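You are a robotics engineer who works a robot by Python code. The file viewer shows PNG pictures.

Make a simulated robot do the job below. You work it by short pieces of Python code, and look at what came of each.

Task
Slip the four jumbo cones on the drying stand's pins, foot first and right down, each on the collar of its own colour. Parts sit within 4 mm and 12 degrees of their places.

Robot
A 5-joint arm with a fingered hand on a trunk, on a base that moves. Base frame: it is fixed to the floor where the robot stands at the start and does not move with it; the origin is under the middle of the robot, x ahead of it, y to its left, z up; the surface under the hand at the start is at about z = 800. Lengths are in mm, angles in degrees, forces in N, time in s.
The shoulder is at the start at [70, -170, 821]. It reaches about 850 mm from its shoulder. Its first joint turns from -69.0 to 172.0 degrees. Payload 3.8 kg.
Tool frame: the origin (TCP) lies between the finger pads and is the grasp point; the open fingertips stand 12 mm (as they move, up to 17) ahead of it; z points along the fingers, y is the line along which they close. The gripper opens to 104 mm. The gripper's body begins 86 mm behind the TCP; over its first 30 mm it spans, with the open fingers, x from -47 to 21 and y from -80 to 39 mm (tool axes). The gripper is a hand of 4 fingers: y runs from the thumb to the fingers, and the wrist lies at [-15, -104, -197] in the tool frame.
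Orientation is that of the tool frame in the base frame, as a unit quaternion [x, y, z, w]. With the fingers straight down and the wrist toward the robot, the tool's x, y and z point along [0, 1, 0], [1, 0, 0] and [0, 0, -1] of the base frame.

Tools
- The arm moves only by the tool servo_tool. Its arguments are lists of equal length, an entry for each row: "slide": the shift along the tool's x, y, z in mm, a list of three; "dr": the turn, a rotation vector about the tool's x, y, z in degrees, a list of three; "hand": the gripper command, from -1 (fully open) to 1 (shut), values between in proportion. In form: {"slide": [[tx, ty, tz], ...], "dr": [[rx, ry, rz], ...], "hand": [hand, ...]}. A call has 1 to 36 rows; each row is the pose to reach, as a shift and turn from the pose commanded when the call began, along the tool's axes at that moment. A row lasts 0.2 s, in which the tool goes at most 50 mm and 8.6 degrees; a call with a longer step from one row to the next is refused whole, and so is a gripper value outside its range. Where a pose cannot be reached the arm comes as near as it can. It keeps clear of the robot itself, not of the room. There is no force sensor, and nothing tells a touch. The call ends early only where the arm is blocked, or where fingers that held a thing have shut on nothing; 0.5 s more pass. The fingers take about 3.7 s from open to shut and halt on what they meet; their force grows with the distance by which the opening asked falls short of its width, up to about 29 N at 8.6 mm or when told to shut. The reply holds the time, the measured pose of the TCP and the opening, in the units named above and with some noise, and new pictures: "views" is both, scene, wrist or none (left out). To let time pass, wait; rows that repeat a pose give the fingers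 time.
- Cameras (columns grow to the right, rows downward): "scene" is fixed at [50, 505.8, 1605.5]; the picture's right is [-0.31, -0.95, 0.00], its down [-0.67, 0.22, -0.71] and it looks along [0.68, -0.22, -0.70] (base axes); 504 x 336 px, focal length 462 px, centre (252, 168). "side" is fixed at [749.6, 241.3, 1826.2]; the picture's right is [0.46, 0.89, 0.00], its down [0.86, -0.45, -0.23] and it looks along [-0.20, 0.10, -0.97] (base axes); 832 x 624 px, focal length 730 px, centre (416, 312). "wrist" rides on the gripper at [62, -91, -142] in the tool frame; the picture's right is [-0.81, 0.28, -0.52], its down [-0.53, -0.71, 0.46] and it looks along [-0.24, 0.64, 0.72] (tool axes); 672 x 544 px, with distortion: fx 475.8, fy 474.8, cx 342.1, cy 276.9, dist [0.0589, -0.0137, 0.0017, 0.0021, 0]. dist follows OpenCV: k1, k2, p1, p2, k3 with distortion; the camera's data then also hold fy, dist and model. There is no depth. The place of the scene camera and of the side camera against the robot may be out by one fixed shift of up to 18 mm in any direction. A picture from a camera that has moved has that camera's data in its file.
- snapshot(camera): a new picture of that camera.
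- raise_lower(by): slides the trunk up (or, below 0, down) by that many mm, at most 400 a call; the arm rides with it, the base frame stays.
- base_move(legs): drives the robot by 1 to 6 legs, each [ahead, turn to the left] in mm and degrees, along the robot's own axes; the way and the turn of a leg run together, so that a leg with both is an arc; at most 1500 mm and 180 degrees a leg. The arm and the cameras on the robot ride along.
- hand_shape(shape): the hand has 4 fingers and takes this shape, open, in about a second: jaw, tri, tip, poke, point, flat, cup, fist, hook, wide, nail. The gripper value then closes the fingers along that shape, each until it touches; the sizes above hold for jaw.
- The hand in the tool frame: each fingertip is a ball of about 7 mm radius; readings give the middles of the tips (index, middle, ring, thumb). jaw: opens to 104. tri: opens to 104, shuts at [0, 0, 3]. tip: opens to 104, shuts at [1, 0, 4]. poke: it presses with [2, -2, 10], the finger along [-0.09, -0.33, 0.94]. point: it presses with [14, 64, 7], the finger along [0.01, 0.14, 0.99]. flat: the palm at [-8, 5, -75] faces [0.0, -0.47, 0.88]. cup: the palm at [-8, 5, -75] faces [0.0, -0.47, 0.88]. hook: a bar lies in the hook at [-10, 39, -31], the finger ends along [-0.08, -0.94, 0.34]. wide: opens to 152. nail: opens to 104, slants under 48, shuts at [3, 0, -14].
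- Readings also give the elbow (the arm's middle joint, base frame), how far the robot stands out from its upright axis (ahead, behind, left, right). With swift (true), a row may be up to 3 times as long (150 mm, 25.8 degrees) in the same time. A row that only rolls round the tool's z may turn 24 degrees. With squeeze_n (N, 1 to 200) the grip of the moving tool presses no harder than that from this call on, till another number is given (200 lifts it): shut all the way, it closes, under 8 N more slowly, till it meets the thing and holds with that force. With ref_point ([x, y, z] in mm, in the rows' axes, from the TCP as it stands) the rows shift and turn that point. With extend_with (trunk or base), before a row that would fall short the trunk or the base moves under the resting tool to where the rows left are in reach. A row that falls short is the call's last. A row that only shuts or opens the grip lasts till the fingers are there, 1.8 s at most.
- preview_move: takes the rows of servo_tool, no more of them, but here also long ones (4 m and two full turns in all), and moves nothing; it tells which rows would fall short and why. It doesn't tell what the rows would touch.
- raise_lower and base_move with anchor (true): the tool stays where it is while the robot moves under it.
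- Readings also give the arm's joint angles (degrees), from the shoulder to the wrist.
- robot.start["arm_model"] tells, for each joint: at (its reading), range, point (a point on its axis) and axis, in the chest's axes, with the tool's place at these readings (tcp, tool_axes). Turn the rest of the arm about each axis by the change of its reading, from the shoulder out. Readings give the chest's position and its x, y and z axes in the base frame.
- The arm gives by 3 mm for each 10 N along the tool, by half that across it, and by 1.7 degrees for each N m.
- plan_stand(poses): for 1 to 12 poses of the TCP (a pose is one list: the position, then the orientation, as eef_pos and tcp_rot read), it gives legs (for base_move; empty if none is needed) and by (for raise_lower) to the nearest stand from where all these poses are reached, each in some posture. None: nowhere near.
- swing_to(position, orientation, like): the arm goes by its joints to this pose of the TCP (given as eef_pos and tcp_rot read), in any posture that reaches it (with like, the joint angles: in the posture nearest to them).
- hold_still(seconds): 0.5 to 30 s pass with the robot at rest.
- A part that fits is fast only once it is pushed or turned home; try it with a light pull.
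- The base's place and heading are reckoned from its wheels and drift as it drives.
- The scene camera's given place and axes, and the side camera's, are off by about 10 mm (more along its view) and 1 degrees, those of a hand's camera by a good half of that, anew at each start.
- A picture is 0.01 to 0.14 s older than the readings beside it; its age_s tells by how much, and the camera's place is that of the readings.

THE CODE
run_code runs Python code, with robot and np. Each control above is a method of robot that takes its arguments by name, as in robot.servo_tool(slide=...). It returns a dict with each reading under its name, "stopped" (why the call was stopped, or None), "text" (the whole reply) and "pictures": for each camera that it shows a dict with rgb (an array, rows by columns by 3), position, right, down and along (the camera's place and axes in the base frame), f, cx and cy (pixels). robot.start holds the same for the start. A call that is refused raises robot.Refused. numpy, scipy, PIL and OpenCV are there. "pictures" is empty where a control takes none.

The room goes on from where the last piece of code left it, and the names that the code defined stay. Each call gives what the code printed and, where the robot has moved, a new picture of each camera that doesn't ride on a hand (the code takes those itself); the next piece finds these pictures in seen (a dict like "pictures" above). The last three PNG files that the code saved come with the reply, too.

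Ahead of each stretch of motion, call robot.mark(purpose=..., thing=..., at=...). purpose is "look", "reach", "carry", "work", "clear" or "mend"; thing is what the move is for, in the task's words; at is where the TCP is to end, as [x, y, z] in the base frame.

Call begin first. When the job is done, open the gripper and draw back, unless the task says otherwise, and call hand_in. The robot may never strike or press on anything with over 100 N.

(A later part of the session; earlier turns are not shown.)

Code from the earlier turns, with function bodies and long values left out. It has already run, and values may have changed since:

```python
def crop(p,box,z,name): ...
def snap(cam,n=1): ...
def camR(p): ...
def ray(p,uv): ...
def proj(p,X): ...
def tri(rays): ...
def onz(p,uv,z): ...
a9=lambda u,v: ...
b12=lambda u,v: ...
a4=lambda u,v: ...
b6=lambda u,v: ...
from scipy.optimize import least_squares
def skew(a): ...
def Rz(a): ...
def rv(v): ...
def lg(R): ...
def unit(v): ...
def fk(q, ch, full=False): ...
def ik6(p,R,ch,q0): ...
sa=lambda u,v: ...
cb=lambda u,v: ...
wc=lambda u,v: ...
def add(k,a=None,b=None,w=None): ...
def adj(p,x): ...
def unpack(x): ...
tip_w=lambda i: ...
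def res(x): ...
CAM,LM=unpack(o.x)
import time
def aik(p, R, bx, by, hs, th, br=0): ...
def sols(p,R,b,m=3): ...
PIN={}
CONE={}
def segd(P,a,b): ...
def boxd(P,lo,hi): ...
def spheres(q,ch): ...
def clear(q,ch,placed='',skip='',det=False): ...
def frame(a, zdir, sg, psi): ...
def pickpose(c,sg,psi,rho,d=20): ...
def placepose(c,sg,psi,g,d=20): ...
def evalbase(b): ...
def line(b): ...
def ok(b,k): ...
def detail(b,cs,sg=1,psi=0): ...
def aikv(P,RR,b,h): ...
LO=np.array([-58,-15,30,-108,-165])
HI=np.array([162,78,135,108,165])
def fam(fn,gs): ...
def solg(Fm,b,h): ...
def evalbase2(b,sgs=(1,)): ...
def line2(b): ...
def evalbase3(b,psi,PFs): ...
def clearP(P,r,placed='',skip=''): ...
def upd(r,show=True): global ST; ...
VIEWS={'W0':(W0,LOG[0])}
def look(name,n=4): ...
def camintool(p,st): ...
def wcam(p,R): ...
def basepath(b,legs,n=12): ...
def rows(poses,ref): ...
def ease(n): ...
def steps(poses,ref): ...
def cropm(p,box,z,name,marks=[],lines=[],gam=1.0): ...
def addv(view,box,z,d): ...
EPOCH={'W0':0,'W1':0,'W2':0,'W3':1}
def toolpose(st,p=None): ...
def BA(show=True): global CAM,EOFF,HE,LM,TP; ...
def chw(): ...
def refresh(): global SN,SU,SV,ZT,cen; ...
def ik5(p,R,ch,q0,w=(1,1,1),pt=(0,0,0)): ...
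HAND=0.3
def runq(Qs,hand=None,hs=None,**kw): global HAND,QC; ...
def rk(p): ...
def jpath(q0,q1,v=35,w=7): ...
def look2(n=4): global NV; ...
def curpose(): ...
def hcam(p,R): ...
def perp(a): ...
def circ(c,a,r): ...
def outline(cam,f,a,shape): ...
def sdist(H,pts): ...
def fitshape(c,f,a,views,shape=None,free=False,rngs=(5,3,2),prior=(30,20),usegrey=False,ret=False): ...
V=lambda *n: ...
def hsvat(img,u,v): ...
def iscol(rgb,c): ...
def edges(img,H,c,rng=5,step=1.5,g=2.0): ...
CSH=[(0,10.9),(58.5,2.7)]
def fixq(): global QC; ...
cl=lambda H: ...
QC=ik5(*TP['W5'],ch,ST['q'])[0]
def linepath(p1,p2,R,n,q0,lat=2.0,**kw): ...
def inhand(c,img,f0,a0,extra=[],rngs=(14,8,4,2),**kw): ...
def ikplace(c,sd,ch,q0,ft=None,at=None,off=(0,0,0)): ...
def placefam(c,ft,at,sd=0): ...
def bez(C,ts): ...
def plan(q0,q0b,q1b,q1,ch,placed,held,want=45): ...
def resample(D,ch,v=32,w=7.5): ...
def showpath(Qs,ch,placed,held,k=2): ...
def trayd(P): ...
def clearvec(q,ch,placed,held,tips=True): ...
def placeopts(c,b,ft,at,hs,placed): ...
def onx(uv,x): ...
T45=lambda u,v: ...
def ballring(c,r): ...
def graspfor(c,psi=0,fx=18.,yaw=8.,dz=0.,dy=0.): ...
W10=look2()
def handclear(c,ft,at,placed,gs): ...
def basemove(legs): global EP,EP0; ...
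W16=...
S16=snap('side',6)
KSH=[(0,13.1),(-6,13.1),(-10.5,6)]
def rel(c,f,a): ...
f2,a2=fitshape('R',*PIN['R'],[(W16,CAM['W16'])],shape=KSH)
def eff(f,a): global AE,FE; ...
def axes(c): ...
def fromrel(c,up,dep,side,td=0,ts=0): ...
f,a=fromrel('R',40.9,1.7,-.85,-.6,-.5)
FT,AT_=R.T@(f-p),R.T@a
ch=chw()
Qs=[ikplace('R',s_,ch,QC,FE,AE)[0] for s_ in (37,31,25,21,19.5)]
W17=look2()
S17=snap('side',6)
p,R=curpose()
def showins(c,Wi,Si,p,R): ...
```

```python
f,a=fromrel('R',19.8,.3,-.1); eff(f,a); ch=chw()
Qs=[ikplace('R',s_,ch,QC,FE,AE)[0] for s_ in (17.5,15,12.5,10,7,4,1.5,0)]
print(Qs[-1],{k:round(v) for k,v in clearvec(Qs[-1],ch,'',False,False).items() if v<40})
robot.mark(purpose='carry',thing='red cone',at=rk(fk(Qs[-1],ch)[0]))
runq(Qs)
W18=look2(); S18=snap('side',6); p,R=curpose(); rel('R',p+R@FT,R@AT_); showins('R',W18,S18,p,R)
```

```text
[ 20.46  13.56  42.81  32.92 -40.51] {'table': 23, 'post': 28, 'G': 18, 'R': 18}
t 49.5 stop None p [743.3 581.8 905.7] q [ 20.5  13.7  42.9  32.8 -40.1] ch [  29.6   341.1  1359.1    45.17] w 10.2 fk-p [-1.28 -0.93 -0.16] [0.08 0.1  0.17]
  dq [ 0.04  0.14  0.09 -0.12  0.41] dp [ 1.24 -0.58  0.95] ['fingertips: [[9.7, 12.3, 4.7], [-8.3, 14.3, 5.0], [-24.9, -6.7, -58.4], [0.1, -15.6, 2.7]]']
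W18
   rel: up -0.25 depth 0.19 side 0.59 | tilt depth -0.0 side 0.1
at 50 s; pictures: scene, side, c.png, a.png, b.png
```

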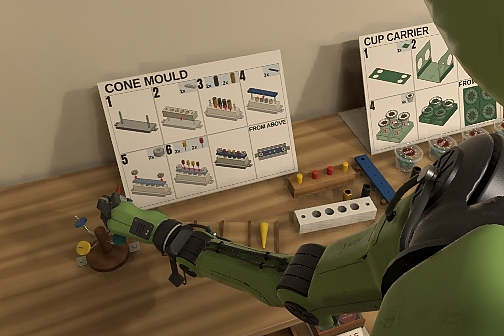

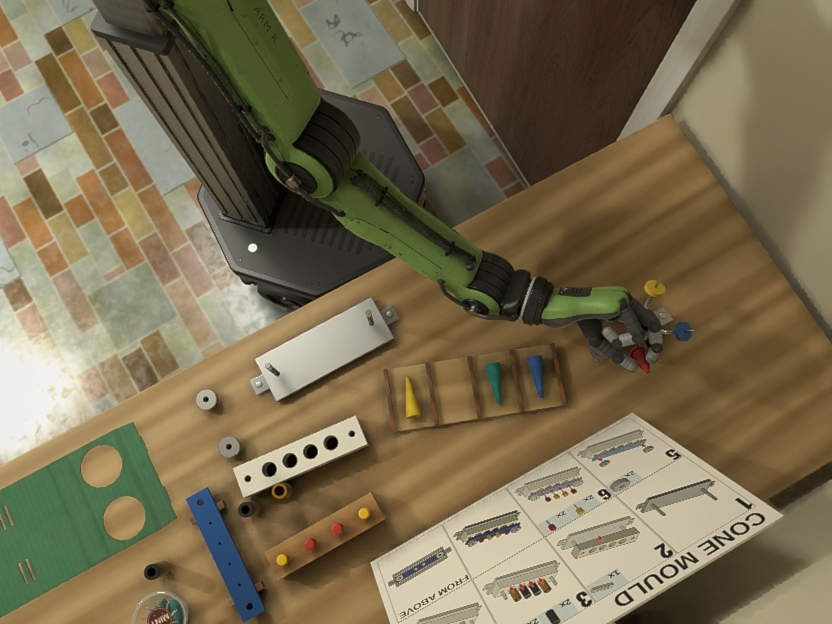

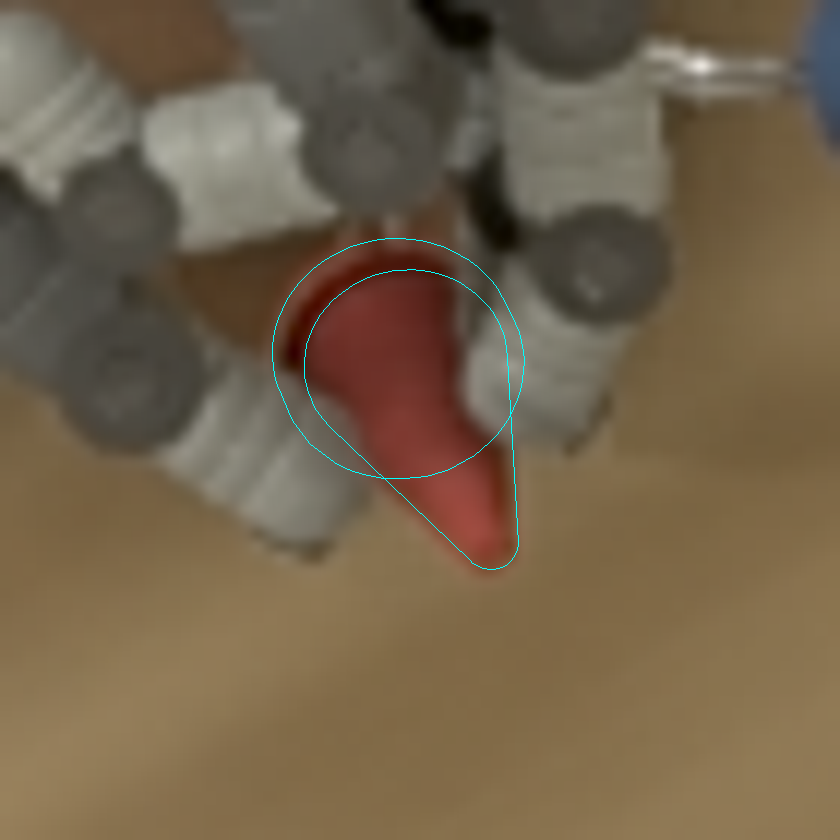

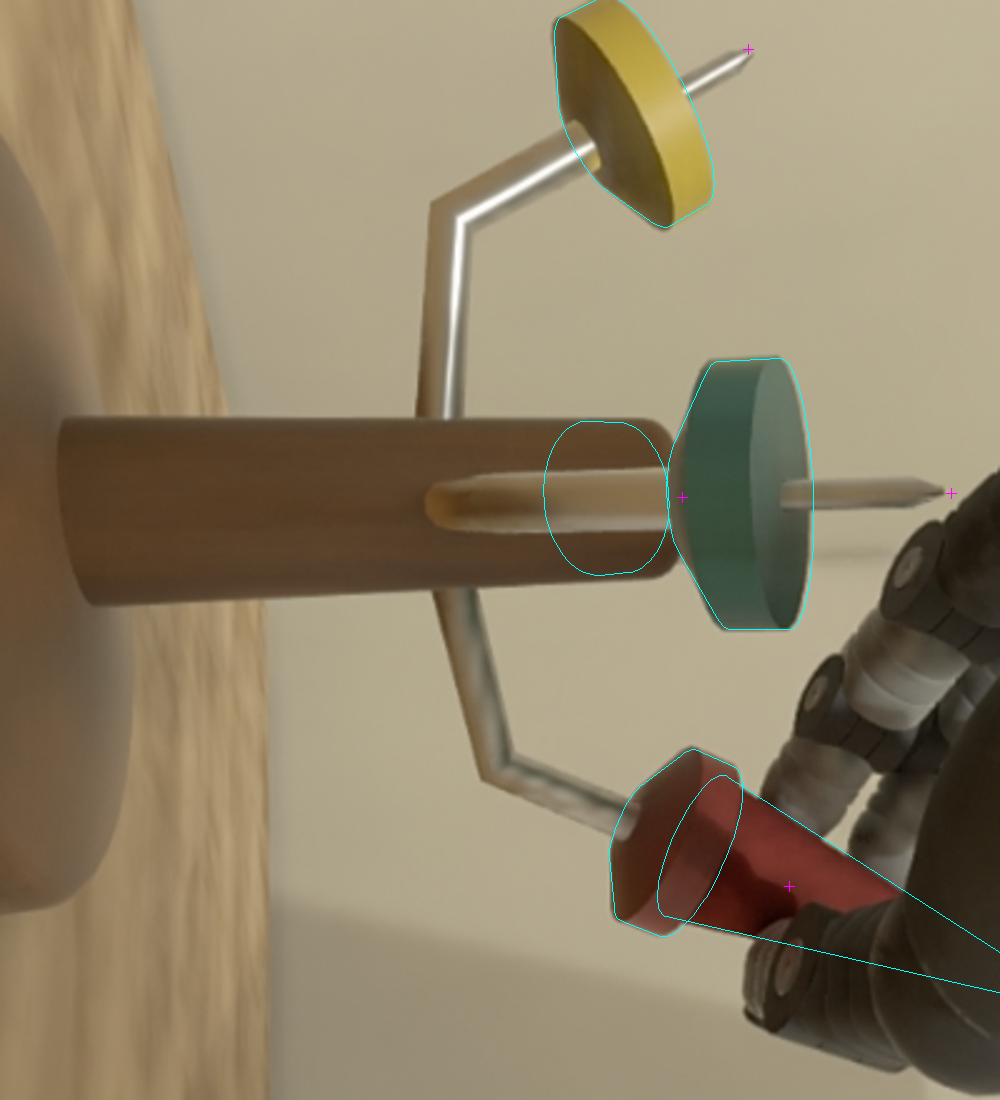

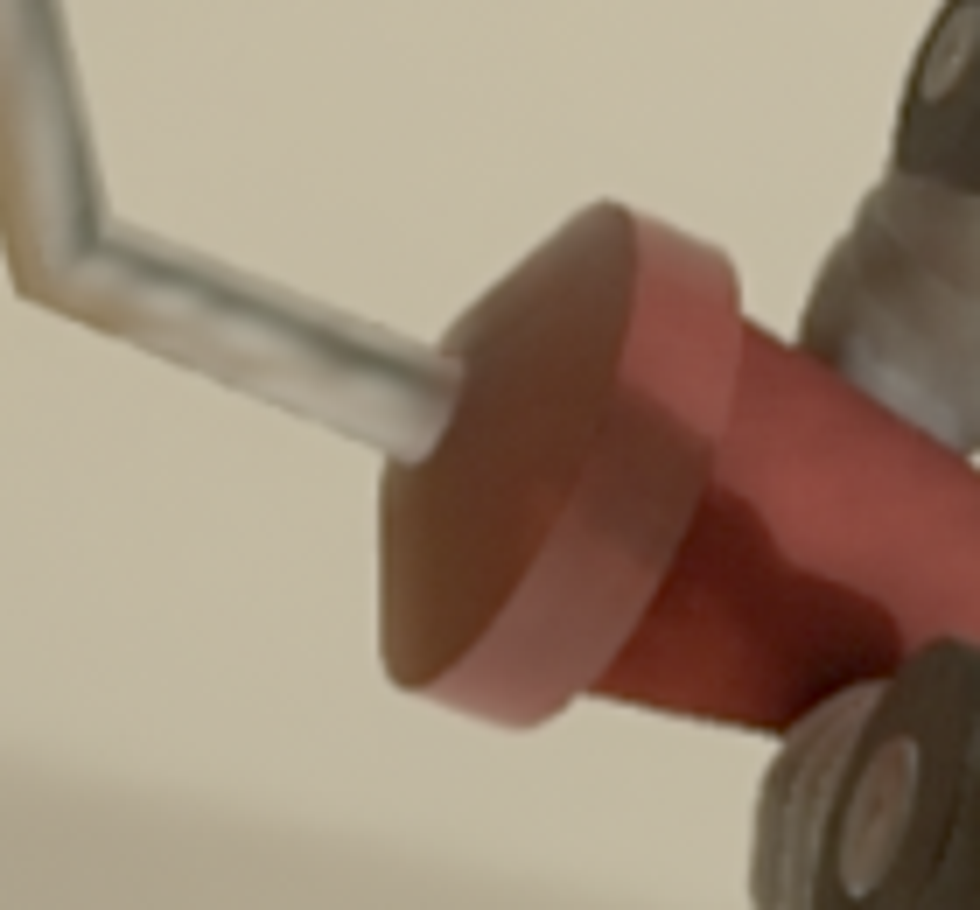

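```python
FN,AN=np.array([20.5,-3.5,4.2]),unit([-.983,.175,.03])
PFN={c:placefam(c,FN,AN) for c in 'YGB'}
LO[2]=28
def bestplace(c,b,placed,hs=range(1000,1471,30)):
    out=[]
    for h in hs:
        for g,q in solg(PFN[c],b,h):
            d=clearvec(q,np.array([b[0],b[1],h,b[2]]),placed,False,False); d.pop(c); k=min(d,key=d.get)
            if d[k]>8: out.append((round(d[k]),k,h,round(g),q.round().astype(int).tolist()))
    return out
def bestpick(c,b,yaws=(4,8,0)):
    for yaw in yaws:
        p,R=graspfor(c,0,yaw=yaw)
        for h,q in sols(p,R,b):
            if np.all(q>LO) and np.all(q<HI+[0,4,0,0,0]) and h<1470: return (yaw,round(h),q.round().astype(int).tolist())
ONTRAY='Y'; t0=time.time()
for bx in (90,30,-30,-90):
  for by in (340,400,450,500):
    for th in range(85,126,5):
        L=bestplace('G',(bx,by,th),'RB')
        if L and max(L)[0]>=15: print((bx,by,th),len(L),max(L),'pick',bestpick('G',(bx,by,th)))
print(time.time()-t0)
```

```text
(90, 340, 125) 1 (18, 'Y', 1360, 55, [-16, 45, 29, -107, 84]) pick None
(90, 400, 120) 1 (20, 'Y', 1390, 50, [-15, 42, 29, -105, 87]) pick None
(90, 400, 125) 1 (17, 'Y', 1390, 57, [-21, 40, 30, -103, 90]) pick None
(90, 500, 105) 1 (17, 'Y', 1420, 35, [-11, 41, 34, -106, 86]) pick None
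(90, 500, 110) 1 (23, 'Y', 1420, 43, [-18, 39, 37, -105, 90]) pick None
(90, 500, 115) 1 (21, 'Y', 1420, 49, [-23, 37, 36, -103, 93]) pick None
(90, 500, 120) 1 (18, 'Y', 1420, 54, [-26, 35, 34, -101, 96]) pick None
(90, 500, 125) 1 (16, 'table', 1420, 58, [-28, 32, 28, -97, 99]) pick None
(30, 450, 110) 1 (23, 'Y', 1360, 43, [-14, 48, 32, -104, 81]) pick None
(30, 450, 115) 1 (18, 'Y', 1360, 53, [-25, 45, 38, -104, 87]) pick None
(30, 500, 110) 1 (19, 'Y', 1360, 53, [-30, 45, 49, -107, 89]) pick None
(30, 500, 115) 1 (15, 'table', 1360, 59, [-36, 43, 48, -105, 93]) pick None
(-30, 340, 115) 2 (19, 'Y', 1240, 52, [-15, 61, 31, -103, 70]) pick None
(-30, 400, 110) 1 (18, 'Y', 1270, 55, [-24, 58, 45, -107, 76]) pick None
(-30, 450, 110) 1 (17, 'Y', 1300, 57, [-29, 54, 45, -104, 82]) pick None
(-30, 500, 100) 1 (24, 'Y', 1300, 45, [-21, 56, 48, -107, 76]) pick None
(-30, 500, 105) 1 (17, 'Y', 1300, 57, [-34, 54, 55, -106, 85]) pick None
(-30, 500, 110) 1 (18, 'Y', 1330, 54, [-29, 49, 38, -97, 85]) pick None
(-90, 340, 110) 2 (22, 'Y', 1120, 47, [-9, 73, 29, -101, 56]) pick None
(-90, 400, 105) 2 (22, 'Y', 1180, 47, [-13, 68, 36, -102, 62]) pick None
(-90, 450, 100) 2 (18, 'Y', 1180, 37, [-6, 68, 34, -104, 58]) pick None
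(-90, 500, 95) 4 (19, 'Y', 1210, 38, [-11, 66, 42, -105, 62]) pick None
(-90, 500, 100) 2 (20, 'Y', 1240, 39, [-10, 62, 29, -96, 65]) pick None
(-90, 500, 105) 2 (21, 'Y', 1270, 49, [-20, 58, 28, -91, 74]) pick None
0.6817746162414551
at 50 s; pictures: none, as the robot has not moved
```

```python
def row(b):
    global ONTRAY
    t=str(b)
    for c,placed,ot in (('B','R','YG'),('G','RB','Y'),('Y','RBG','')):
        ONTRAY=ot; pk=bestpick(c,b); L=bestplace(c,b,placed)
        t+=f' | {c} '+(f'y{pk[0]} {pk[1]}' if pk else '   .   ')+(f' {max(L)[0]}{max(L)[1][0]} {min(l[2] for l in L)}-{max(l[2] for l in L)}' if L else ' '*14)
    return t
for xy in [(32,339),(30,420),(-20,480),(-70,490)]:
    for th in range(35,111,5): print(row(xy+(th,)))
```

```text
(32, 339, 35) | B    .    18Y 1060-1360 | G    .                  | Y    .                 
(32, 339, 40) | B    .    18Y 1090-1360 | G    .                  | Y    .                 
(32, 339, 45) | B    .    19Y 1120-1390 | G    .                  | Y    .                 
(32, 339, 50) | B    .    19Y 1120-1420 | G    .                  | Y y4 1400              
(32, 339, 55) | B    .    20Y 1120-1420 | G    .                  | Y    .    12t 1150-1360
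(32, 339, 60) | B    .    20Y 1120-1420 | G    .                  | Y    .    19t 1120-1390
(32, 339, 65) | B    .    22Y 1090-1450 | G    .                  | Y    .    16G 1270-1390
(32, 339, 70) | B    .    22Y 1060-1450 | G y4 1294               | Y    .    13G 1390-1420
(32, 339, 75) | B y4 1283 23Y 1030-1450 | G y4 1318               | Y    .                 
(32, 339, 80) | B y4 1308 22Y 1000-1450 | G y4 1340               | Y    .                 
(32, 339, 85) | B y4 1329 19R 1000-1420 | G y4 1359               | Y    .                 
(32, 339, 90) | B y4 1348 11Y 1060-1150 | G y4 1374               | Y    .                 
(32, 339, 95) | B y4 1361 11Y 1090-1210 | G y4 1382               | Y    .                 
(32, 339, 100) | B    .    13Y 1090-1240 | G    .                  | Y    .                 
(32, 339, 105) | B    .    16Y 1090-1270 | G    .                  | Y    .                 
(32, 339, 110) | B    .    16Y 1150-1270 | G    .                  | Y    .                 
(30, 420, 35) | B    .    20t 1090-1420 | G    .                  | Y    .                 
(30, 420, 40) | B    .    21Y 1120-1420 | G    .                  | Y    .                 
(30, 420, 45) | B    .    22Y 1120-1450 | G    .                  | Y y4 1407              
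(30, 420, 50) | B    .    22Y 1150-1450 | G    .                  | Y    .    10t 1120-1210
(30, 420, 55) | B    .    23Y 1120-1450 | G    .                  | Y    .    20G 1150-1390
(30, 420, 60) | B    .    24p 1090-1450 | G    .                  | Y    .    19G 1300-1420
(30, 420, 65) | B    .    23p 1060-1450 | G y4 1294               | Y    .    14G 1390-1420
(30, 420, 70) | B y4 1288 21Y 1030-1450 | G y4 1315               | Y    .                 
(30, 420, 75) | B y4 1310 21Y 1000-1450 | G y4 1334               | Y    .                 
(30, 420, 80) | B y4 1329 20Y 1000-1450 | G y4 1350               | Y    .                 
(30, 420, 85) | B y4 1345               | G y4 1361               | Y    .                 
(30, 420, 90) | B y4 1354 11Y 1120-1180 | G    .                  | Y    .                 
(30, 420, 95) | B    .    16Y 1120-1240 | G    .                  | Y    .                 
(30, 420, 100) | B    .    16Y 1150-1270 | G    .                  | Y    .                 
(30, 420, 105) | B    .    17Y 1210-1270 | G    .                  | Y    .                 
(30, 420, 110) | B    .    16w 1240-1300 | G    .                  | Y    .                 
(-20, 480, 35) | B    .    24p 1030-1390 | G    .                  | Y    .                 
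(-20, 480, 40) | B    .    24p 1060-1390 | G    .                  | Y y4 1311              
(-20, 480, 45) | B    .    24p 1090-1420 | G    .                  | Y y0 1381              
(-20, 480, 50) | B    .    24p 1090-1420 | G    .                  | Y    .    19G 1090-1270
(-20, 480, 55) | B    .    23p 1090-1450 | G    .                  | Y    .    19G 1240-1390
(-20, 480, 60) | B    .    23p 1060-1450 | G    .                  | Y    .    20t 1330-1390
(-20, 480, 65) | B    .    21Y 1030-1450 | G y4 1253               | Y    .    12G 1390-1390
(-20, 480, 70) | B y4 1249 21Y 1000-1450 | G y4 1268               | Y    .                 
(-20, 480, 75) | B y4 1263 20Y 1300-1420 | G y4 1277               | Y    .                 
(-20, 480, 80) | B y4 1272 14R 1360-1360 | G    .                  | Y    .                 
(-20, 480, 85) | B    .                  | G    .                  | Y    .                 
(-20, 480, 90) | B    .    16Y 1120-1210 | G    .                  | Y    .                 
(-20, 480, 95) | B    .    15Y 1150-1240 | G    .                  | Y    .                 
(-20, 480, 100) | B    .    17Y 1210-1270 | G    .    15Y 1300-1300 | Y    .                 
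(-20, 480, 105) | B    .    17Y 1240-1270 | G    .                  | Y    .                 
(-20, 480, 110) | B    .    15Y 1270-1300 | G    .    19Y 1300-1330 | Y    .                 
(-70, 490, 35) | B    .    23Y 1000-1330 | G    .                  | Y    .                 
(-70, 490, 40) | B    .    24p 1000-1360 | G    .                  | Y    .                 
(-70, 490, 45) | B    .    24p 1000-1360 | G    .                  | Y y4 1280              
(-70, 490, 50) | B    .    24p 1030-1390 | G    .                  | Y    .    19t 1030-1210
(-70, 490, 55) | B    .    24p 1060-1390 | G    .                  | Y    .    18t 1180-1330
(-70, 490, 60) | B    .    24p 1030-1390 | G    .                  | Y    .    19G 1270-1360
(-70, 490, 65) | B    .    23p 1000-1390 | G    .                  | Y    .    16G 1330-1360
(-70, 490, 70) | B    .    20Y 1000-1390 | G y4 1184               | Y    .    9G 1360-1360
(-70, 490, 75) | B    .    20Y 1210-1390 | G    .                  | Y    .                 
(-70, 490, 80) | B    .                  | G    .                  | Y    .                 
(-70, 490, 85) | B    .                  | G    .                  | Y    .                 
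(-70, 490, 90) | B    .    15Y 1120-1210 | G    .                  | Y    .                 
(-70, 490, 95) | B    .    17Y 1120-1240 | G    .                  | Y    .                 
(-70, 490, 100) | B    .    17Y 1180-1240 | G    .    12t 1240-1240 | Y    .                 
(-70, 490, 105) | B    .    17Y 1210-1270 | G    .    14t 1270-1270 | Y    .                 
(-70, 490, 110) | B    .    15Y 1210-1270 | G    .                  | Y    .
at 50 s; pictures: none, as the robot has not moved
```

```python
ONTRAY='YGB'
for th in (76,79,82):
    b=(32,339,th); print(th,bestpick('B',b),bestpick('G',b)); print('   ',bestplace('B',b,'R',(1240,1270,1300,1315,1330,1360)))
ch=chw()
Qs=[QC]+[ikplace('R',s_,ch,QC,FE,AE)[0] for s_ in (4,14,28,44,58,66)]
print(Qs[-1])
robot.mark(purpose='clear',thing='red cone',at=rk(fk(Qs[-1],ch)[0]))
runq(Qs,hand=[0.35]*len(Qs))
W19=look2(); S19=snap('side',6); C19=snap('scene',6); p,R=curpose(); cam=hcam(p,R)
f,a=fitshape('R',*PIN['R'],[(W19,cam),(S19,CAM['side']),(C19,CAM['scene'])],rngs=(6,3,2)); rel('R',f,a)
cropm(W19,(0,0,672,544),2,'a.png',gam=.7,lines=[cl(outline(cam,*PIN['R'],CSH))]+[cl(outline(cam,*PIN[k],KSH)) for k in 'R'])
```

```text
76 (4, 1288, [-52, 79, 68, 23, 92]) (4, 1323, [-53, 71, 65, 26, 83])
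    [(11, 'R', 1270, -8, [-19, 67, 71, 20, -2]), (20, 'Y', 1300, -18, [-16, 60, 75, 5, -9]), (20, 'Y', 1315, -22, [-14, 57, 74, 0, -14]), (20, 'Y', 1330, -24, [-11, 54, 73, -1, -18]), (21, 'Y', 1360, -26, [-7, 48, 67, 0, -24])]
79 (4, 1303, [-52, 75, 64, 25, 90]) (4, 1336, [-52, 67, 60, 29, 82])
    [(8, 'R', 1300, -5, [-18, 63, 61, 30, -4]), (11, 'R', 1315, -8, [-17, 61, 62, 25, -7]), (15, 'R', 1330, -12, [-16, 58, 63, 20, -10]), (20, 'Y', 1360, -18, [-12, 53, 61, 14, -16])]
82 (4, 1317, [-51, 71, 60, 27, 88]) (4, 1348, [-51, 64, 56, 31, 80])
    [(13, 'R', 1360, -10, [-14, 55, 52, 29, -12])]
[ 15.97  19.13  59.75  20.37 -34.78]
t 52.3 stop None p [766.8 557.8 962.1] q [ 16.1  19.3  59.7  20.1 -34.3] ch [  29.6   340.9  1359.1    45.17] w 34.4 fk-p [-0.27 -0.02  0.03] [-0.14  0.04 -0.03]
  dq [ 0.13  0.17 -0.05 -0.27  0.48] dp [ 1.7  -0.88  0.39] ['fingertips: [[8.7, 23.8, 4.6], [-8.2, 23.9, 4.0], [-24.9, -7.2, -55.4], [0.5, -24.6, 3.2]]']
W19
R f [745.76 581.23 885.93] a [0.363, -0.347, 0.865] az -43.7 el 59.8  n [263, 26, 26] med 0.07 sd [0.17 0.12 0.04 0.26 0.05]
   rel: up 0.03 depth -0.35 side -0.27 | tilt depth 0.1 side -0.1
at 52 s; pictures: scene, side, a.png
```

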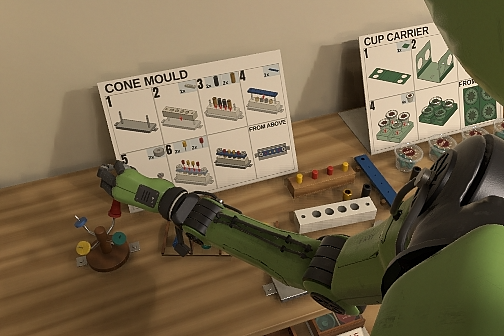

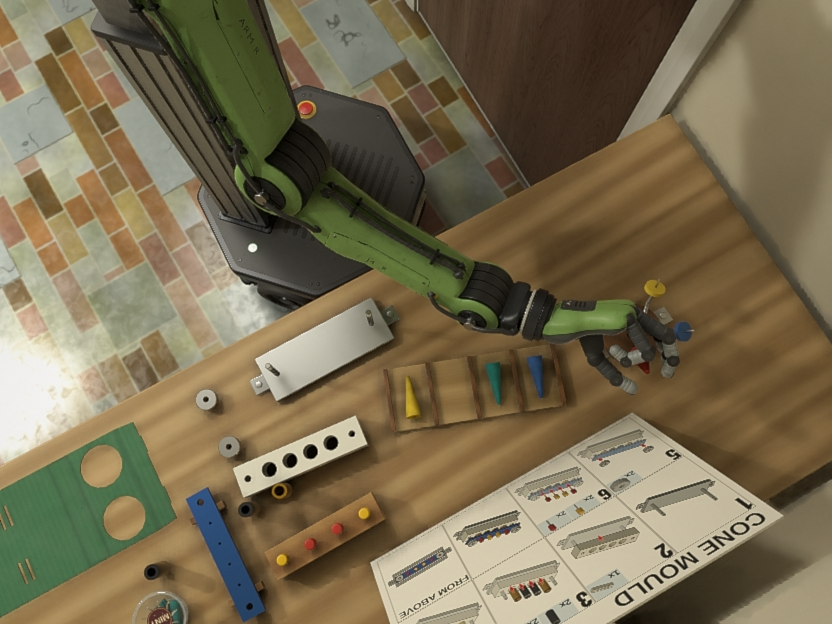

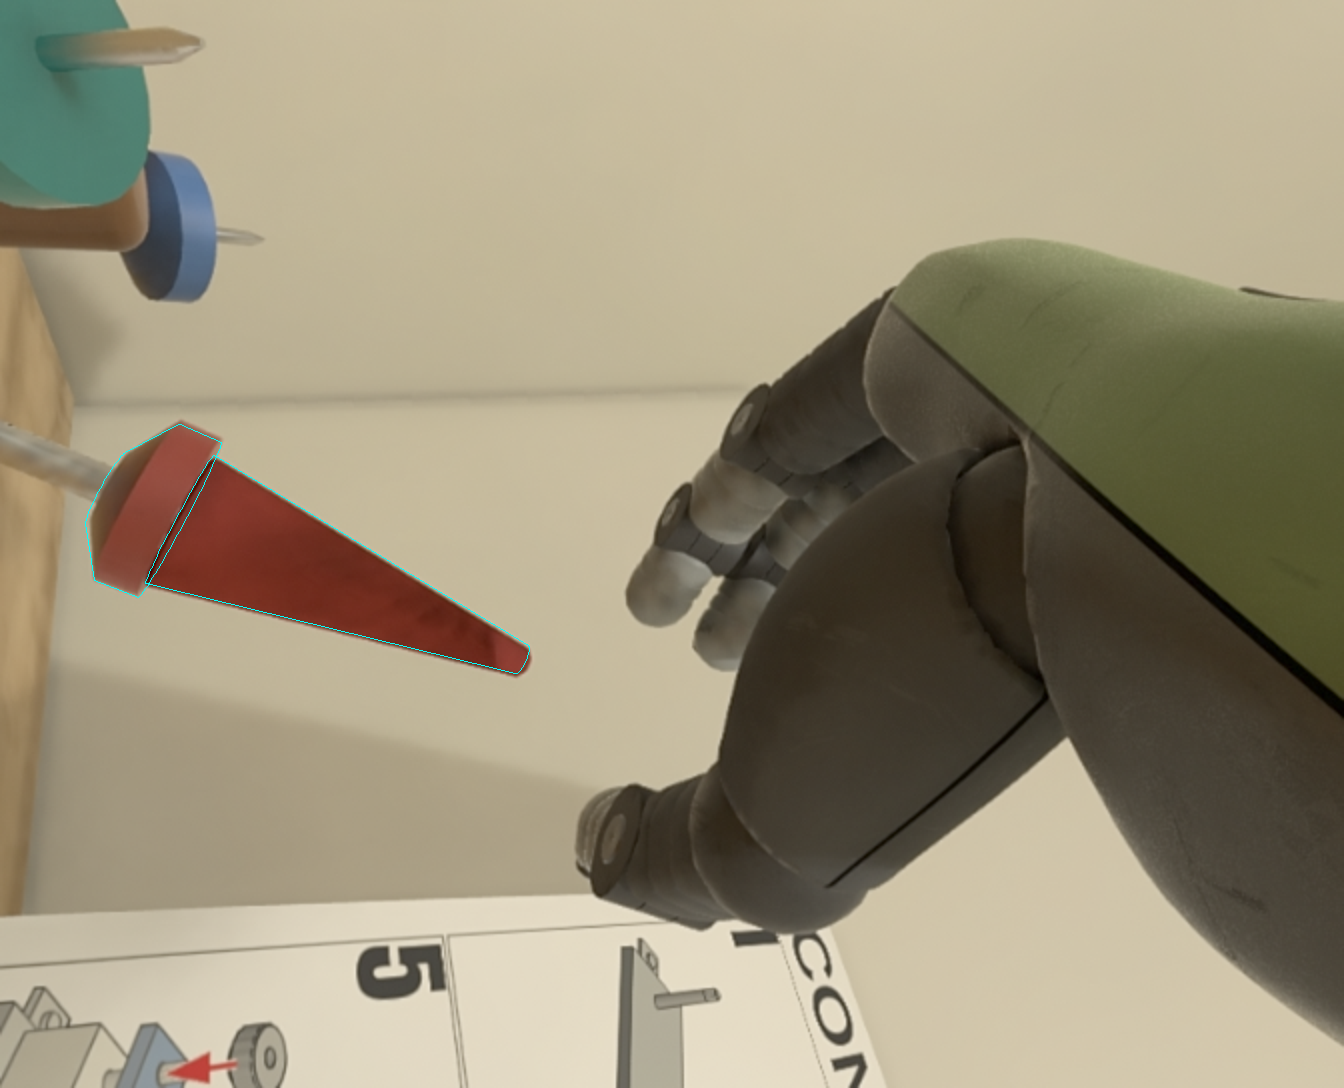

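```python
for c,vv in [('B',V('side','scene','W3','W4')),('G',V('side','scene','W4','W5')),('Y',V('side','scene','W3','W5','W15'))]:
    CONE[c]=fitshape(c,*CONE[c],vv)
ch=chw(); chB=np.array([ch[0],ch[1],1305,76.])
for c in 'BG':
  for yaw in (0,4,8):
    pG,RGp=graspfor(c,0,yaw=yaw); print(c,yaw,pG,ik5(pG,RGp,chB,[-52,79,68,23,92]))
pG,RGp=graspfor('B',0,yaw=4); qH=ik5(pG+[0,0,55],RGp,chB,[-52,79,68,23,92],w=(.3,.3,.3)); print(qH); qH=qH[0]
print([(t,{k:round(v) for k,v in clearvec(qH,np.r_[ch[:3],t],'R',False).items() if v<60}) for t in range(45,82,4)])
def plan(q0,q0b,q1b,q1,ch,placed,held,want=45):
    ts=np.linspace(0,1,25); hi2=max(80,q0[1],q1[1])
    def C(x): return [q0,q0b,x[:5],x[5:],q1b,q1]
    def f(x):
        Qs=bez(C(x),ts); PS=[fk(q,ch) for q in Qs]; P=np.array([p for p,_ in PS])
        pen=[max(0,want*min(1,t*6,(1-t)*5)-v)*3 for t,q in zip(ts[2:-1],Qs[2:-1]) for v in clearvec(q,ch,placed,held).values()]
        lim=np.r_[np.maximum(0,np.array([-60,-18,28,-110,-166])-Qs).ravel(),np.maximum(0,Qs-np.array([162,hi2,138,110,166])).ravel()]*20
        return np.r_[np.diff(P,axis=0).ravel(),(np.diff(Qs,axis=0)*[5,5,4,3,2]).ravel(),pen,lim]
    o=least_squares(f,np.r_[q0b+(q1b-q0b)/3,q0b+(q1b-q0b)*2/3],max_nfev=25)
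    return bez(C(o.x),np.linspace(0,1,300))
pc,Rc=fk(QC,ch); q0b=QC+(ik5(pc+[0,-10,12],Rc,ch,QC)[0]-QC)*3
D=plan(QC,q0b,qH+(QC-qH)*.15,qH,ch,'R',False); Qs=resample(D,ch,v=40); showpath(Qs,ch,'R',False)
```

```text
B f [674.54 472.23 817.45] a [0.934, -0.327, -0.142] az -19.3 el -8.2  n [98, 52, 67, 181] med 0.22 sd [0.06 0.04 0.19 0.08 0.3 ]
G f [654.87 414.05 816.41] a [0.941, -0.317, -0.118] az -18.6 el -6.8  n [98, 54, 122, 47] med 0.14 sd [0.06 0.08 0.2  0.11 0.31]
Y f [669.48 281.08 818.05] a [-0.938, 0.312, -0.149] az 161.6 el -8.6  n [94, 39, 106, 49, 137] med 0.33 sd [0.04 0.07 0.15 0.13 0.27]
B 0 [691.74 465.89 818.51] (array([-48.32,  73.79,  68.67,  19.14,  82.24]), array([-0.01, -0.01,  0.02]), array([-4.2 , -4.12,  2.33]))
B 4 [691.71 465.87 818.51] (array([-48.88,  74.27,  69.31,  17.58,  86.  ]), array([-0.01, -0.01,  0.01]), array([-3.26, -2.74,  1.54]))
B 8 [691.68 465.84 818.51] (array([-49.57,  74.87,  70.1 ,  15.76,  89.9 ]), array([-0.01, -0.  ,  0.01]), array([-2.18, -1.55,  0.87]))
G 0 [672.14 407.92 817.47] (array([-54.96,  74.63,  62.53,  33.97,  83.37]), array([ 0.01,  0.  , -0.01]), array([ 1.21,  2.25, -1.23]))
G 4 [672.11 407.89 817.47] (array([-55.22,  74.81,  62.74,  33.13,  86.96]), array([ 0.01,  0.  , -0.01]), array([ 2.31,  3.68, -2.  ]))
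G 8 [672.07 407.87 817.47] (array([-55.63,  75.1 ,  63.07,  32.13,  90.67]), array([ 0.01,  0.  , -0.02]), array([ 3.61,  4.96, -2.7 ]))
(array([-54.95,  84.48,  60.4 ,  40.36,  97.8 ]), array([ 0.,  0., -0.]), array([ 3.8 ,  8.3 , -4.55]))
[(45, {'stuff': 44}), (49, {'stuff': 44}), (53, {'stuff': 44}), (57, {'stuff': 54}), (61, {}), (65, {}), (69, {}), (73, {}), (77, {'R': 57}), (81, {'G': 30, 'R': 33})]
19 rows
0 [ 14.  21.  62.  19. -32.] [770. 540. 965.] {'R': 15}
2 [  7.  28.  66.  22. -18.] [761. 483. 954.] {'R': 53}
4 [-1. 36. 67. 28. -1.] [749. 423. 945.] {}
6 [-8. 44. 68. 33. 17.] [736. 368. 945.] {}
8 [-16.  53.  68.  37.  34.] [723. 315. 948.] {}
10 [-24.  62.  67.  38.  50.] [710. 258. 944.] {}
12 [-33.  70.  65.  39.  65.] [696. 204. 935.] {'stuff': 47}
14 [-42.  76.  63.  39.  78.] [681. 152. 927.] {'stuff': 43}
16 [-51.  81.  61.  40.  91.] [666. 113. 925.] {'stuff': 41}
18 [-55.  84.  60.  40.  98.] [660. 104. 928.] {'stuff': 44}
at 52 s; pictures: none, as the robot has not moved
```

```python
thB=77.; pG,RGp=graspfor('B',0,yaw=6); S_=[(h,q) for h,q in sols(pG,RGp,[ch[0],ch[1],thB]) if q[1]<85]; print(S_); hB=S_[0][0]
chB=np.array([ch[0],ch[1],hB,thB]); qH=ik5(pG+[0,0,24],RGp,chB,S_[0][1]); print(qH); qH=qH[0]
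print([(t,{k:round(v) for k,v in clearvec(qH,np.r_[ch[:3],t],'R',False).items() if v<60}) for t in range(45,82,4)])
D=plan(QC,q0b,qH+(QC-qH)*.15,qH,ch,'R',False); Qs=resample(D,ch,v=40)
def safe(Qs,placed,held,lim=12):
    ch=chw(); sl,dr=rows([fk(q,ch) for q in Qs],fk(QC,ch)); pv=robot.preview_move(slide=sl,dr=dr,hand=[HAND]*len(sl))['text'].split('\n')[0]
    cs=[round(min(clearvec(q,ch,placed,held).values())) for q in Qs]; print(pv,cs); return pv.startswith('every') and min(cs[1:-1])>=lim
assert safe(Qs,'R',False)
robot.mark(purpose='reach',thing='blue cone',at=rk(pG))
runq(Qs,hand=0.54)
basemove([[0,float(thB-ch[3])]])
W20=look2(); cam=hcam(*curpose())
cropm(W20,(0,0,672,544),2,'a.png',marks=[proj(cam,LM[k]) for k in LM if LM[k][1]>400],lines=[cl(outline(cam,*CONE[k],CSH)) for k in 'BG'],gam=.8)
```

```text
[(np.float64(1298.069529374067), array([-52.  ,  77.09,  67.39,  21.35,  91.65]))]
(array([-54.68,  81.45,  63.34,  31.83,  96.77]), array([ 0.01,  0.01, -0.02]), array([ 3.18,  4.94, -2.71]))
[(45, {'stuff': 20}), (49, {'stuff': 20}), (53, {'stuff': 20}), (57, {'stuff': 27}), (61, {'stuff': 59}), (65, {}), (69, {}), (73, {}), (77, {'tray': 57}), (81, {'G': 29, 'R': 28})]
every row is in reach [14, 29, 53, 67, 57, 51, 63, 70, 87, 92, 79, 63, 53, 45, 36, 27, 21, 19, 20]
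t 56.6 stop None p [656.1 100.5 904.6] q [-54.7  81.6  63.5  31.5  96.9] ch [  29.6   340.9  1359.6    45.17] w 26.3 fk-p [ 0.04 -0.35 -0.38] [ 0.16 -0.03  0.1 ]
  dq [-0.02  0.15  0.16 -0.33  0.13] dp [0.91 0.7  0.28] ['fingertips: [[9.7, 19.0, 3.8], [-8.3, 19.2, 4.0], [-25.0, -6.8, -55.2], [0.1, -20.7, 2.7]]']
t 58.7 stop None p [687.2 475.1 902.6] q [-54.7  81.7  63.6  31.4  96.9] ch [  30.4   339.9  1359.6    77.82] w 26.3 fk-p [0.56 0.97 1.88] [-0.12  0.02  0.07]
chest [  33.61  339.85 1359.6    77.24] dq [-0.02  0.25  0.26 -0.43  0.13]
W20
at 59 s; pictures: scene, side, a.png
```

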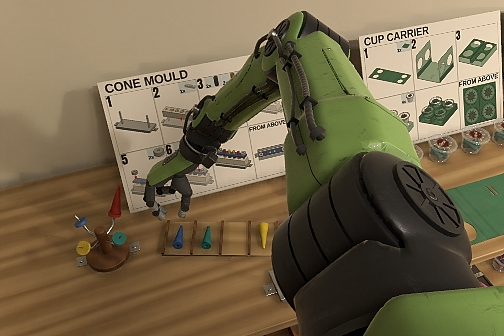

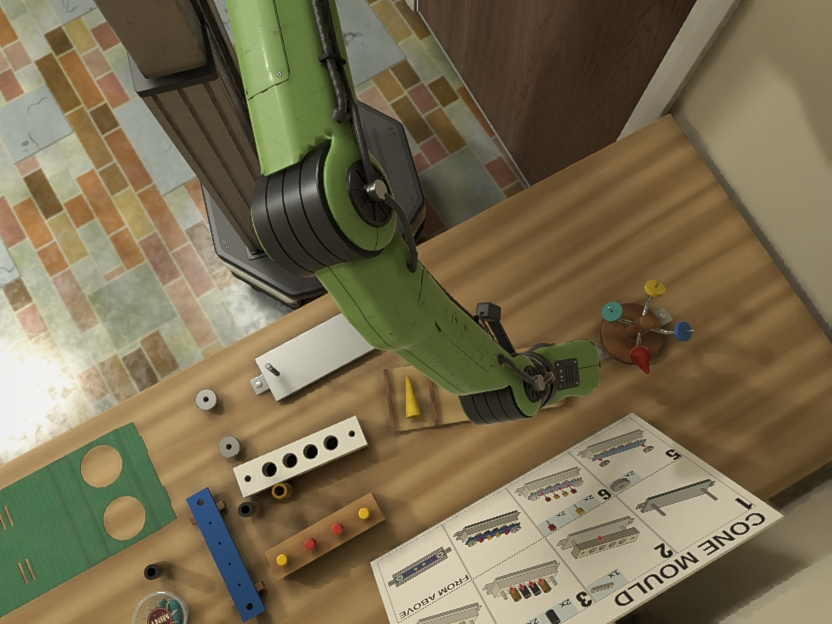

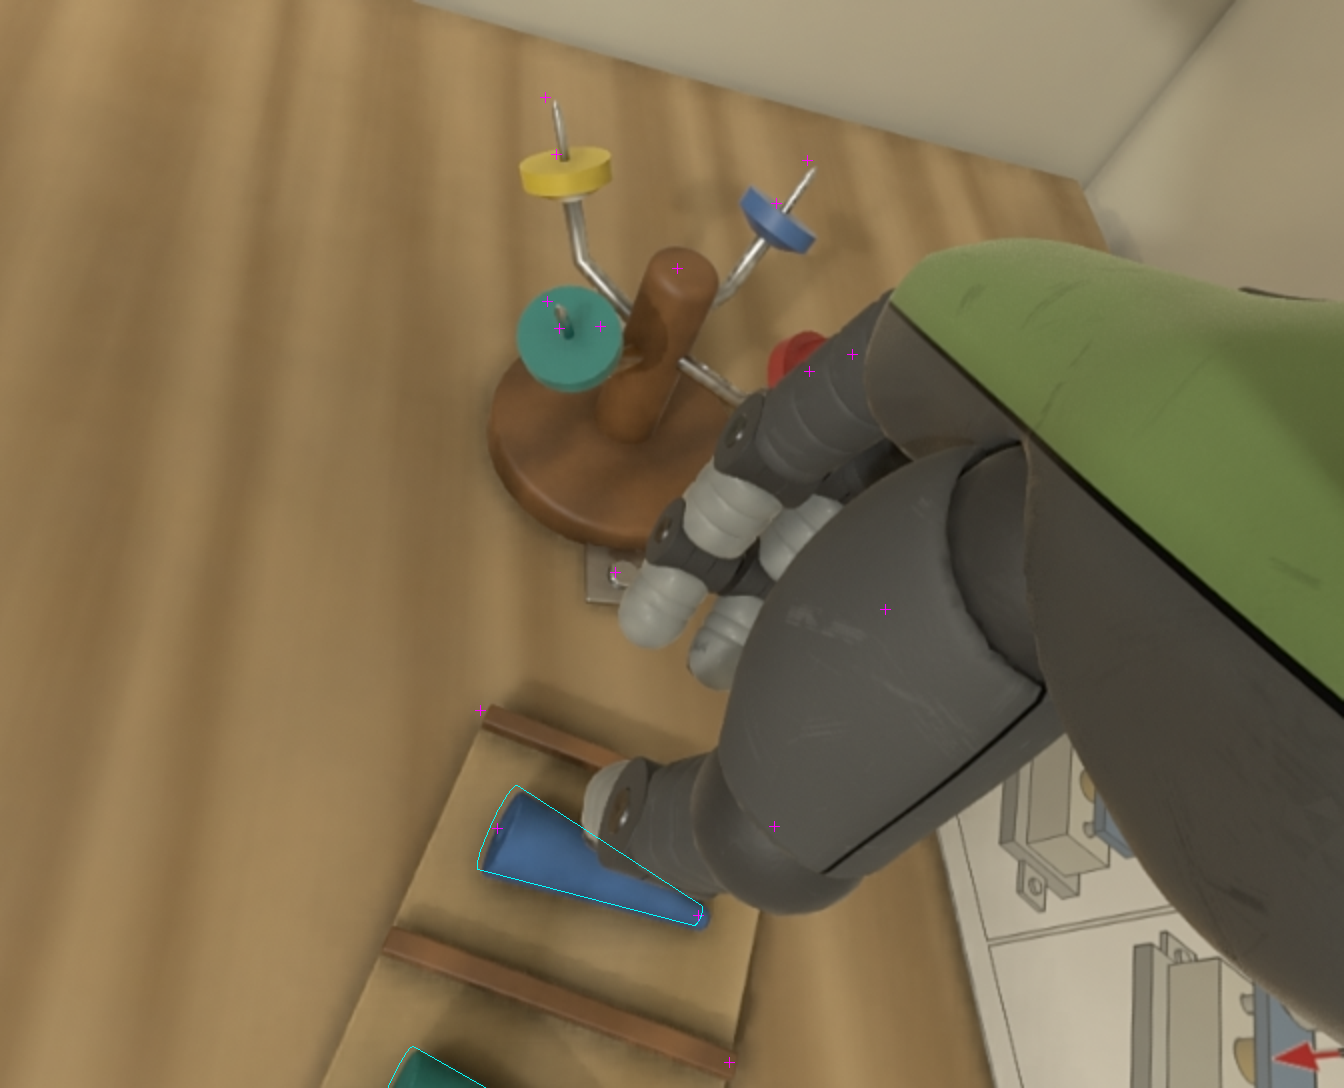

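```python
addv('W20',(0,0),2,{'Yt':(554,100),'Yb':(564,159),'Bt':(815,165),'Bb':(784,211),'Gb':(569,334),'Gt':(557,305),'s1':(623,574),'tr3':(487,712),'d4n':(390,933),'d4f':(735,1065)})
addv('W18',(0,0),2.5,{'Gt':(946,491),'Yt':(753,50)})
addv('W17',(0,0),2.5,{'Gt':(777,379)}); addv('W17',(190,270),7,{'Rt':(558,450)})
addv('W19',(0,0),2,{'Gt':(205,43),'Bt':(265,239)})
t0=time.time(); BA(False); refresh(); print(time.time()-t0)
for c,vv in [('B',V('side','scene','W3','W4','W20')),('G',V('side','scene','W4','W5','W20'))]:
    CONE[c]=fitshape(c,*CONE[c],vv)
ch=chw(); pG,RGp=graspfor('B',0,yaw=6); S_=[(h,q) for h,q in sols(pG,RGp,ch[[0,1,3]]) if q[1]<85]; print(ch,S_,TP['W20'][0]-pG); hB=S_[0][0]
robot.mark(purpose='reach',thing='blue cone',at=rk(pG))
assert 1290<hB<1310
upd(robot.raise_lower(by=float(round(hB-ch[2],1))))
W21=look2(); p,R=curpose(); f_,a_=inhand('B',W21,R.T@(CONE['B'][0]-p),R.T@CONE['B'][1],rngs=(6,3,2)); print(p-pG)
```

```text
cost 61.1 cams [ 5.14  0.81 21.05 -0.06  0.26 -0.41  4.79 -4.75 10.48  0.17 -0.87 -0.13]
HE [-5.94 -0.95 -1.34  0.2  -0.2  -0.09] sd [0.45 0.37 0.52 0.07 0.07 0.11] base [ 3.53 -5.72 -0.38  4.34 -6.66 -0.57  2.69 -5.97 -0.33] sd [1.52 1.39 0.11 1.62 1.3  0.12 1.67 1.32 0.18]
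W0 [-0.05 -0.06  0.02  0.01  0.   -0.  ]; W1 [ 0.05 -0.1   0.07 -0.01 -0.02  0.01]; W3 [-0.33  0.09 -0.22  0.    0.01 -0.03]; W4 [ 0.08  0.03 -0.37  0.03  0.01  0.04]; W5 [ 0.24 -0.12 -0.12  0.   -0.   -0.03]; W15 [-0.28  0.21  0.45  0.   -0.    0.  ]; W16 [ 0.4  -0.21  0.15 -0.01  0.    0.02]; W17 [-0.22  0.34  0.17  0.    0.01  0.  ]; W18 [ 0.03 -0.21  0.12 -0.    0.    0.01]; W19 [ 0.09 -0.12 -0.36  0.   -0.02 -0.01]; W20 [ 0.   -0.    0.15 -0.    0.   -0.  ]; 
big []
5.773818016052246
B f [674.14 472.09 815.73] a [0.938, -0.324, -0.126] az -19.0 el -7.3  n [100, 53, 67, 180, 140] med 0.25 sd [0.03 0.03 0.08 0.05 0.15]
G f [654.23 414.06 815.94] a [0.945, -0.311, -0.104] az -18.2 el -6.0  n [100, 54, 122, 47, 32] med 0.17 sd [0.04 0.03 0.1  0.05 0.21]
[  32.29  337.71 1359.6    77.49] [(np.float64(1296.9685944187443), array([-51.96,  76.86,  66.99,  21.57,  91.61]))] [-1.16  3.78 86.9 ]
t 60.0 stop None p [689.  475.7 840.7] q [-54.7  81.7  63.4  31.6  97. ] ch [  31.1   340.3  1296.6    77.78] w 26.3 fk-p [ 0.22 -0.16  1.18] [ 0.11  0.03 -0.07]
W21
B f [675.06 471.34 816.  ] a [0.941, -0.306, -0.145] az -18.0 el -8.4  n [97] med 0.08 sd [0.12 0.13 0.35 0.3  0.55]
  in tool f [10.12 -3.34 28.43] a [-0.994, 0.069, -0.081] psi 4.6 yaw 4.0
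   tip 0 along 4.0 radial [  3.51  22.06 -24.31] gap 22.7
   tip 1 along 21.9 radial [  3.3   21.02 -22.67] gap 23.3
   tip 3 along 10.8 radial [  0.75 -18.12 -24.86] gap 21.4
[ 0.47  3.81 24.49]
at 60 s; pictures: scene, side, a.png
```

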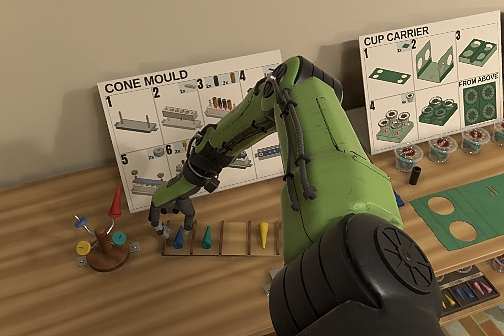

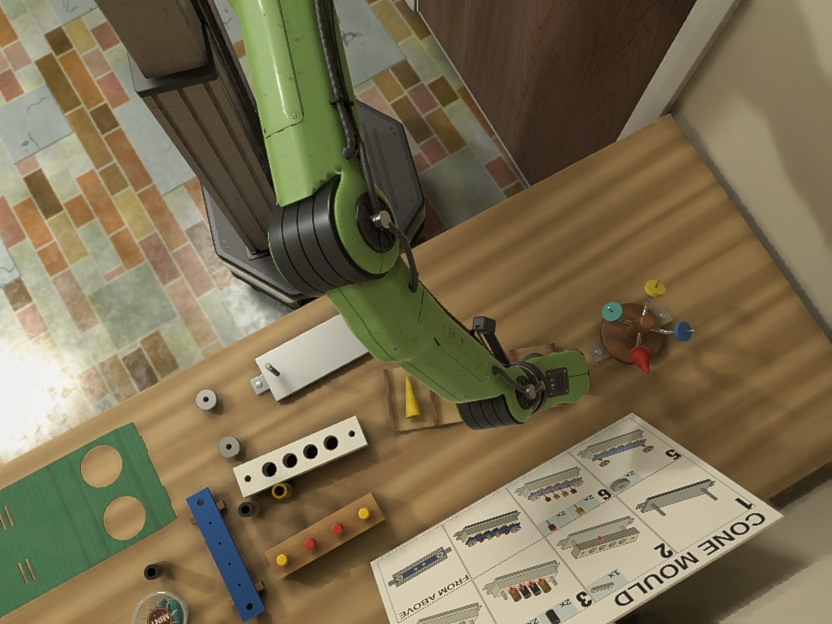

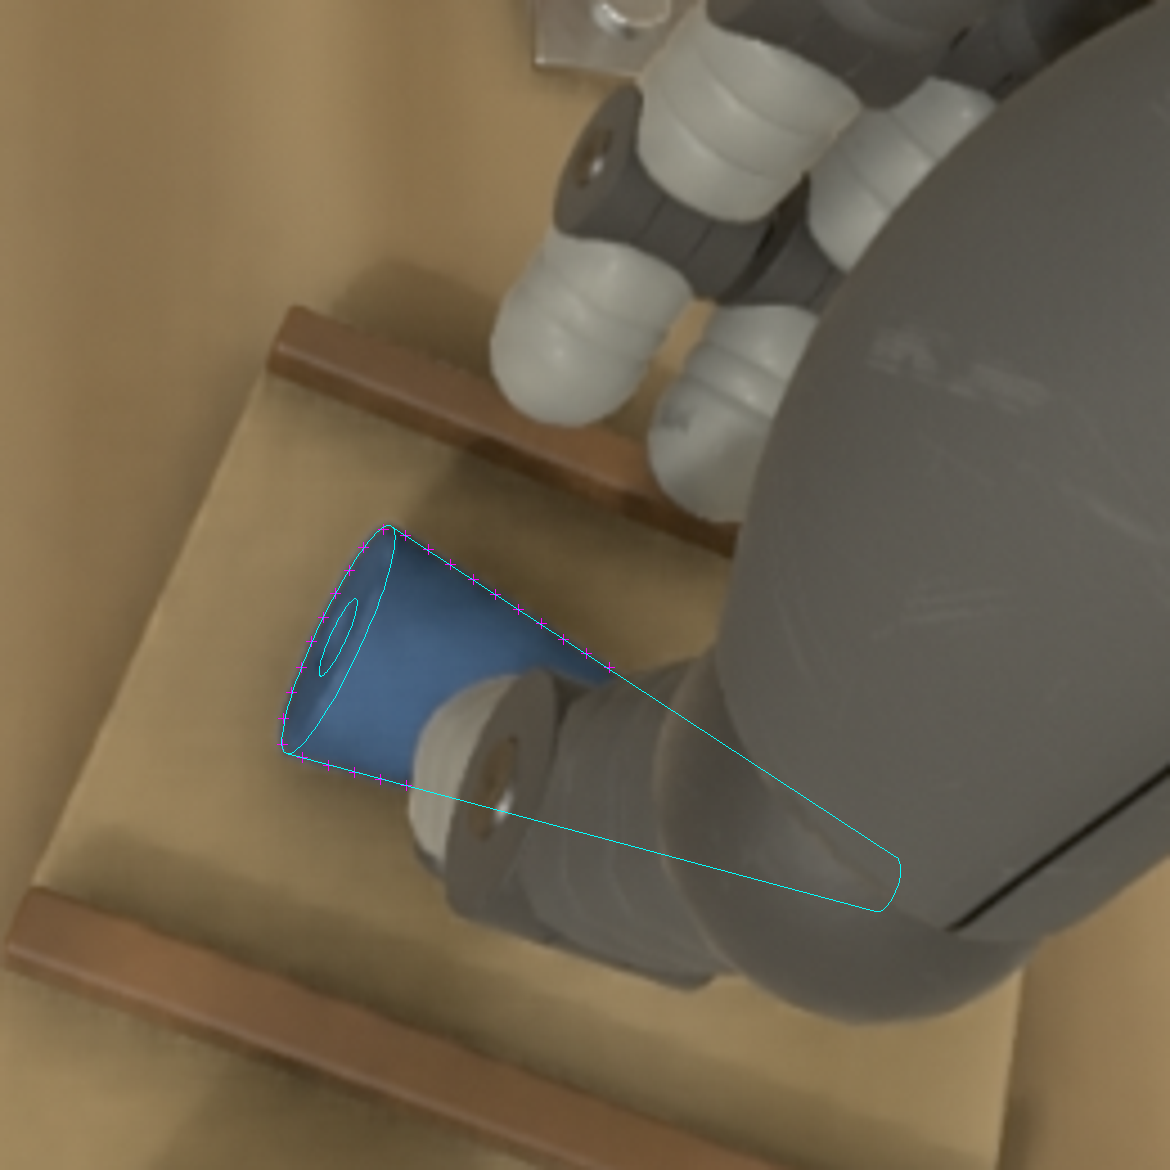

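```python
print({k:LM[k].round(1).tolist() for k in ('tr1','tr2','d2n','d2f','d3n','d3f','d4n','d4f','tr3','tr4','s1','s2','gc','gc2','sl','sc','Yb','Gb','Rb','Bb','Yt','Gt','Rt','Bt')})
def vpose(v):
    B,t=EOFF.get(EPOCH[v],EOFF[max(EOFF)]); p,R=toolpose(VIEWS[v][1]); return B@p+t,B@R
cam=hcam(*vpose('W21')); cropm(W21,(0,0,672,544),2,'a.png',marks=[proj(cam,LM[k]) for k in LM if LM[k][1]>400],gam=.7)
cam=hcam(*vpose('W10')); cropm(W10,(0,0,672,544),2,'b.png',marks=[proj(cam,LM[k]) for k in LM if LM[k][1]<400],gam=.7)
cropm(W21,(250,335,350,415),11,'c.png',gam=.6)
for v in ('W8','W9','W10'): fitshape('R',[695.2,341.3,819],unit([-.983,.135,-.135]),[(VIEWS[v][0],hcam(*vpose(v)))])
```

```text
{'tr1': [589.6, 275.5, 812.3], 'tr2': [674.6, 245.4, 810.7], 'd2n': [609.8, 333.4, 812.4], 'd2f': [694.0, 303.1, 810.8], 'd3n': [629.4, 390.9, 812.4], 'd3f': [713.9, 361.4, 811.5], 'd4n': [649.3, 448.1, 816.1], 'd4f': [733.8, 419.2, 811.4], 'tr3': [669.2, 506.4, 810.7], 'tr4': [753.5, 477.1, 810.9], 's1': [710.7, 560.2, 804.8], 's2': [708.0, 672.5, 803.3], 'gc': [637.6, -73.4, 802.7], 'gc2': [488.4, -75.8, 802.8], 'sl': [808.1, 556.8, 805.8], 'sc': [814.9, 136.2, 805.9], 'Yb': [673.5, 651.4, 885.8], 'Gb': [674.9, 580.6, 885.6], 'Rb': [745.9, 581.9, 885.8], 'Bb': [744.5, 653.0, 885.7], 'Yt': [667.6, 656.8, 899.5], 'Gt': [669.1, 574.6, 899.5], 'Rt': [751.4, 576.4, 899.8], 'Bt': [749.5, 658.4, 899.8]}
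R f [695.15 342.57 818.6 ] a [-0.983, 0.132, -0.13] az 172.4 el -7.5  n [200] med 0.10 sd [0.05 0.12 0.24 0.15 0.3 ]
R f [694.45 342.49 818.23] a [-0.981, 0.108, -0.16] az 173.7 el -9.2  n [111] med 0.06 sd [0.11 0.13 0.28 0.3  0.46]
R f [694.98 343.68 820.4 ] a [-0.98, 0.106, -0.165] az 173.8 el -9.5  n [117] med 0.20 sd [0.13 0.17 0.37 0.33 0.5 ]
at 60 s; pictures: a.png, b.png, c.png
```

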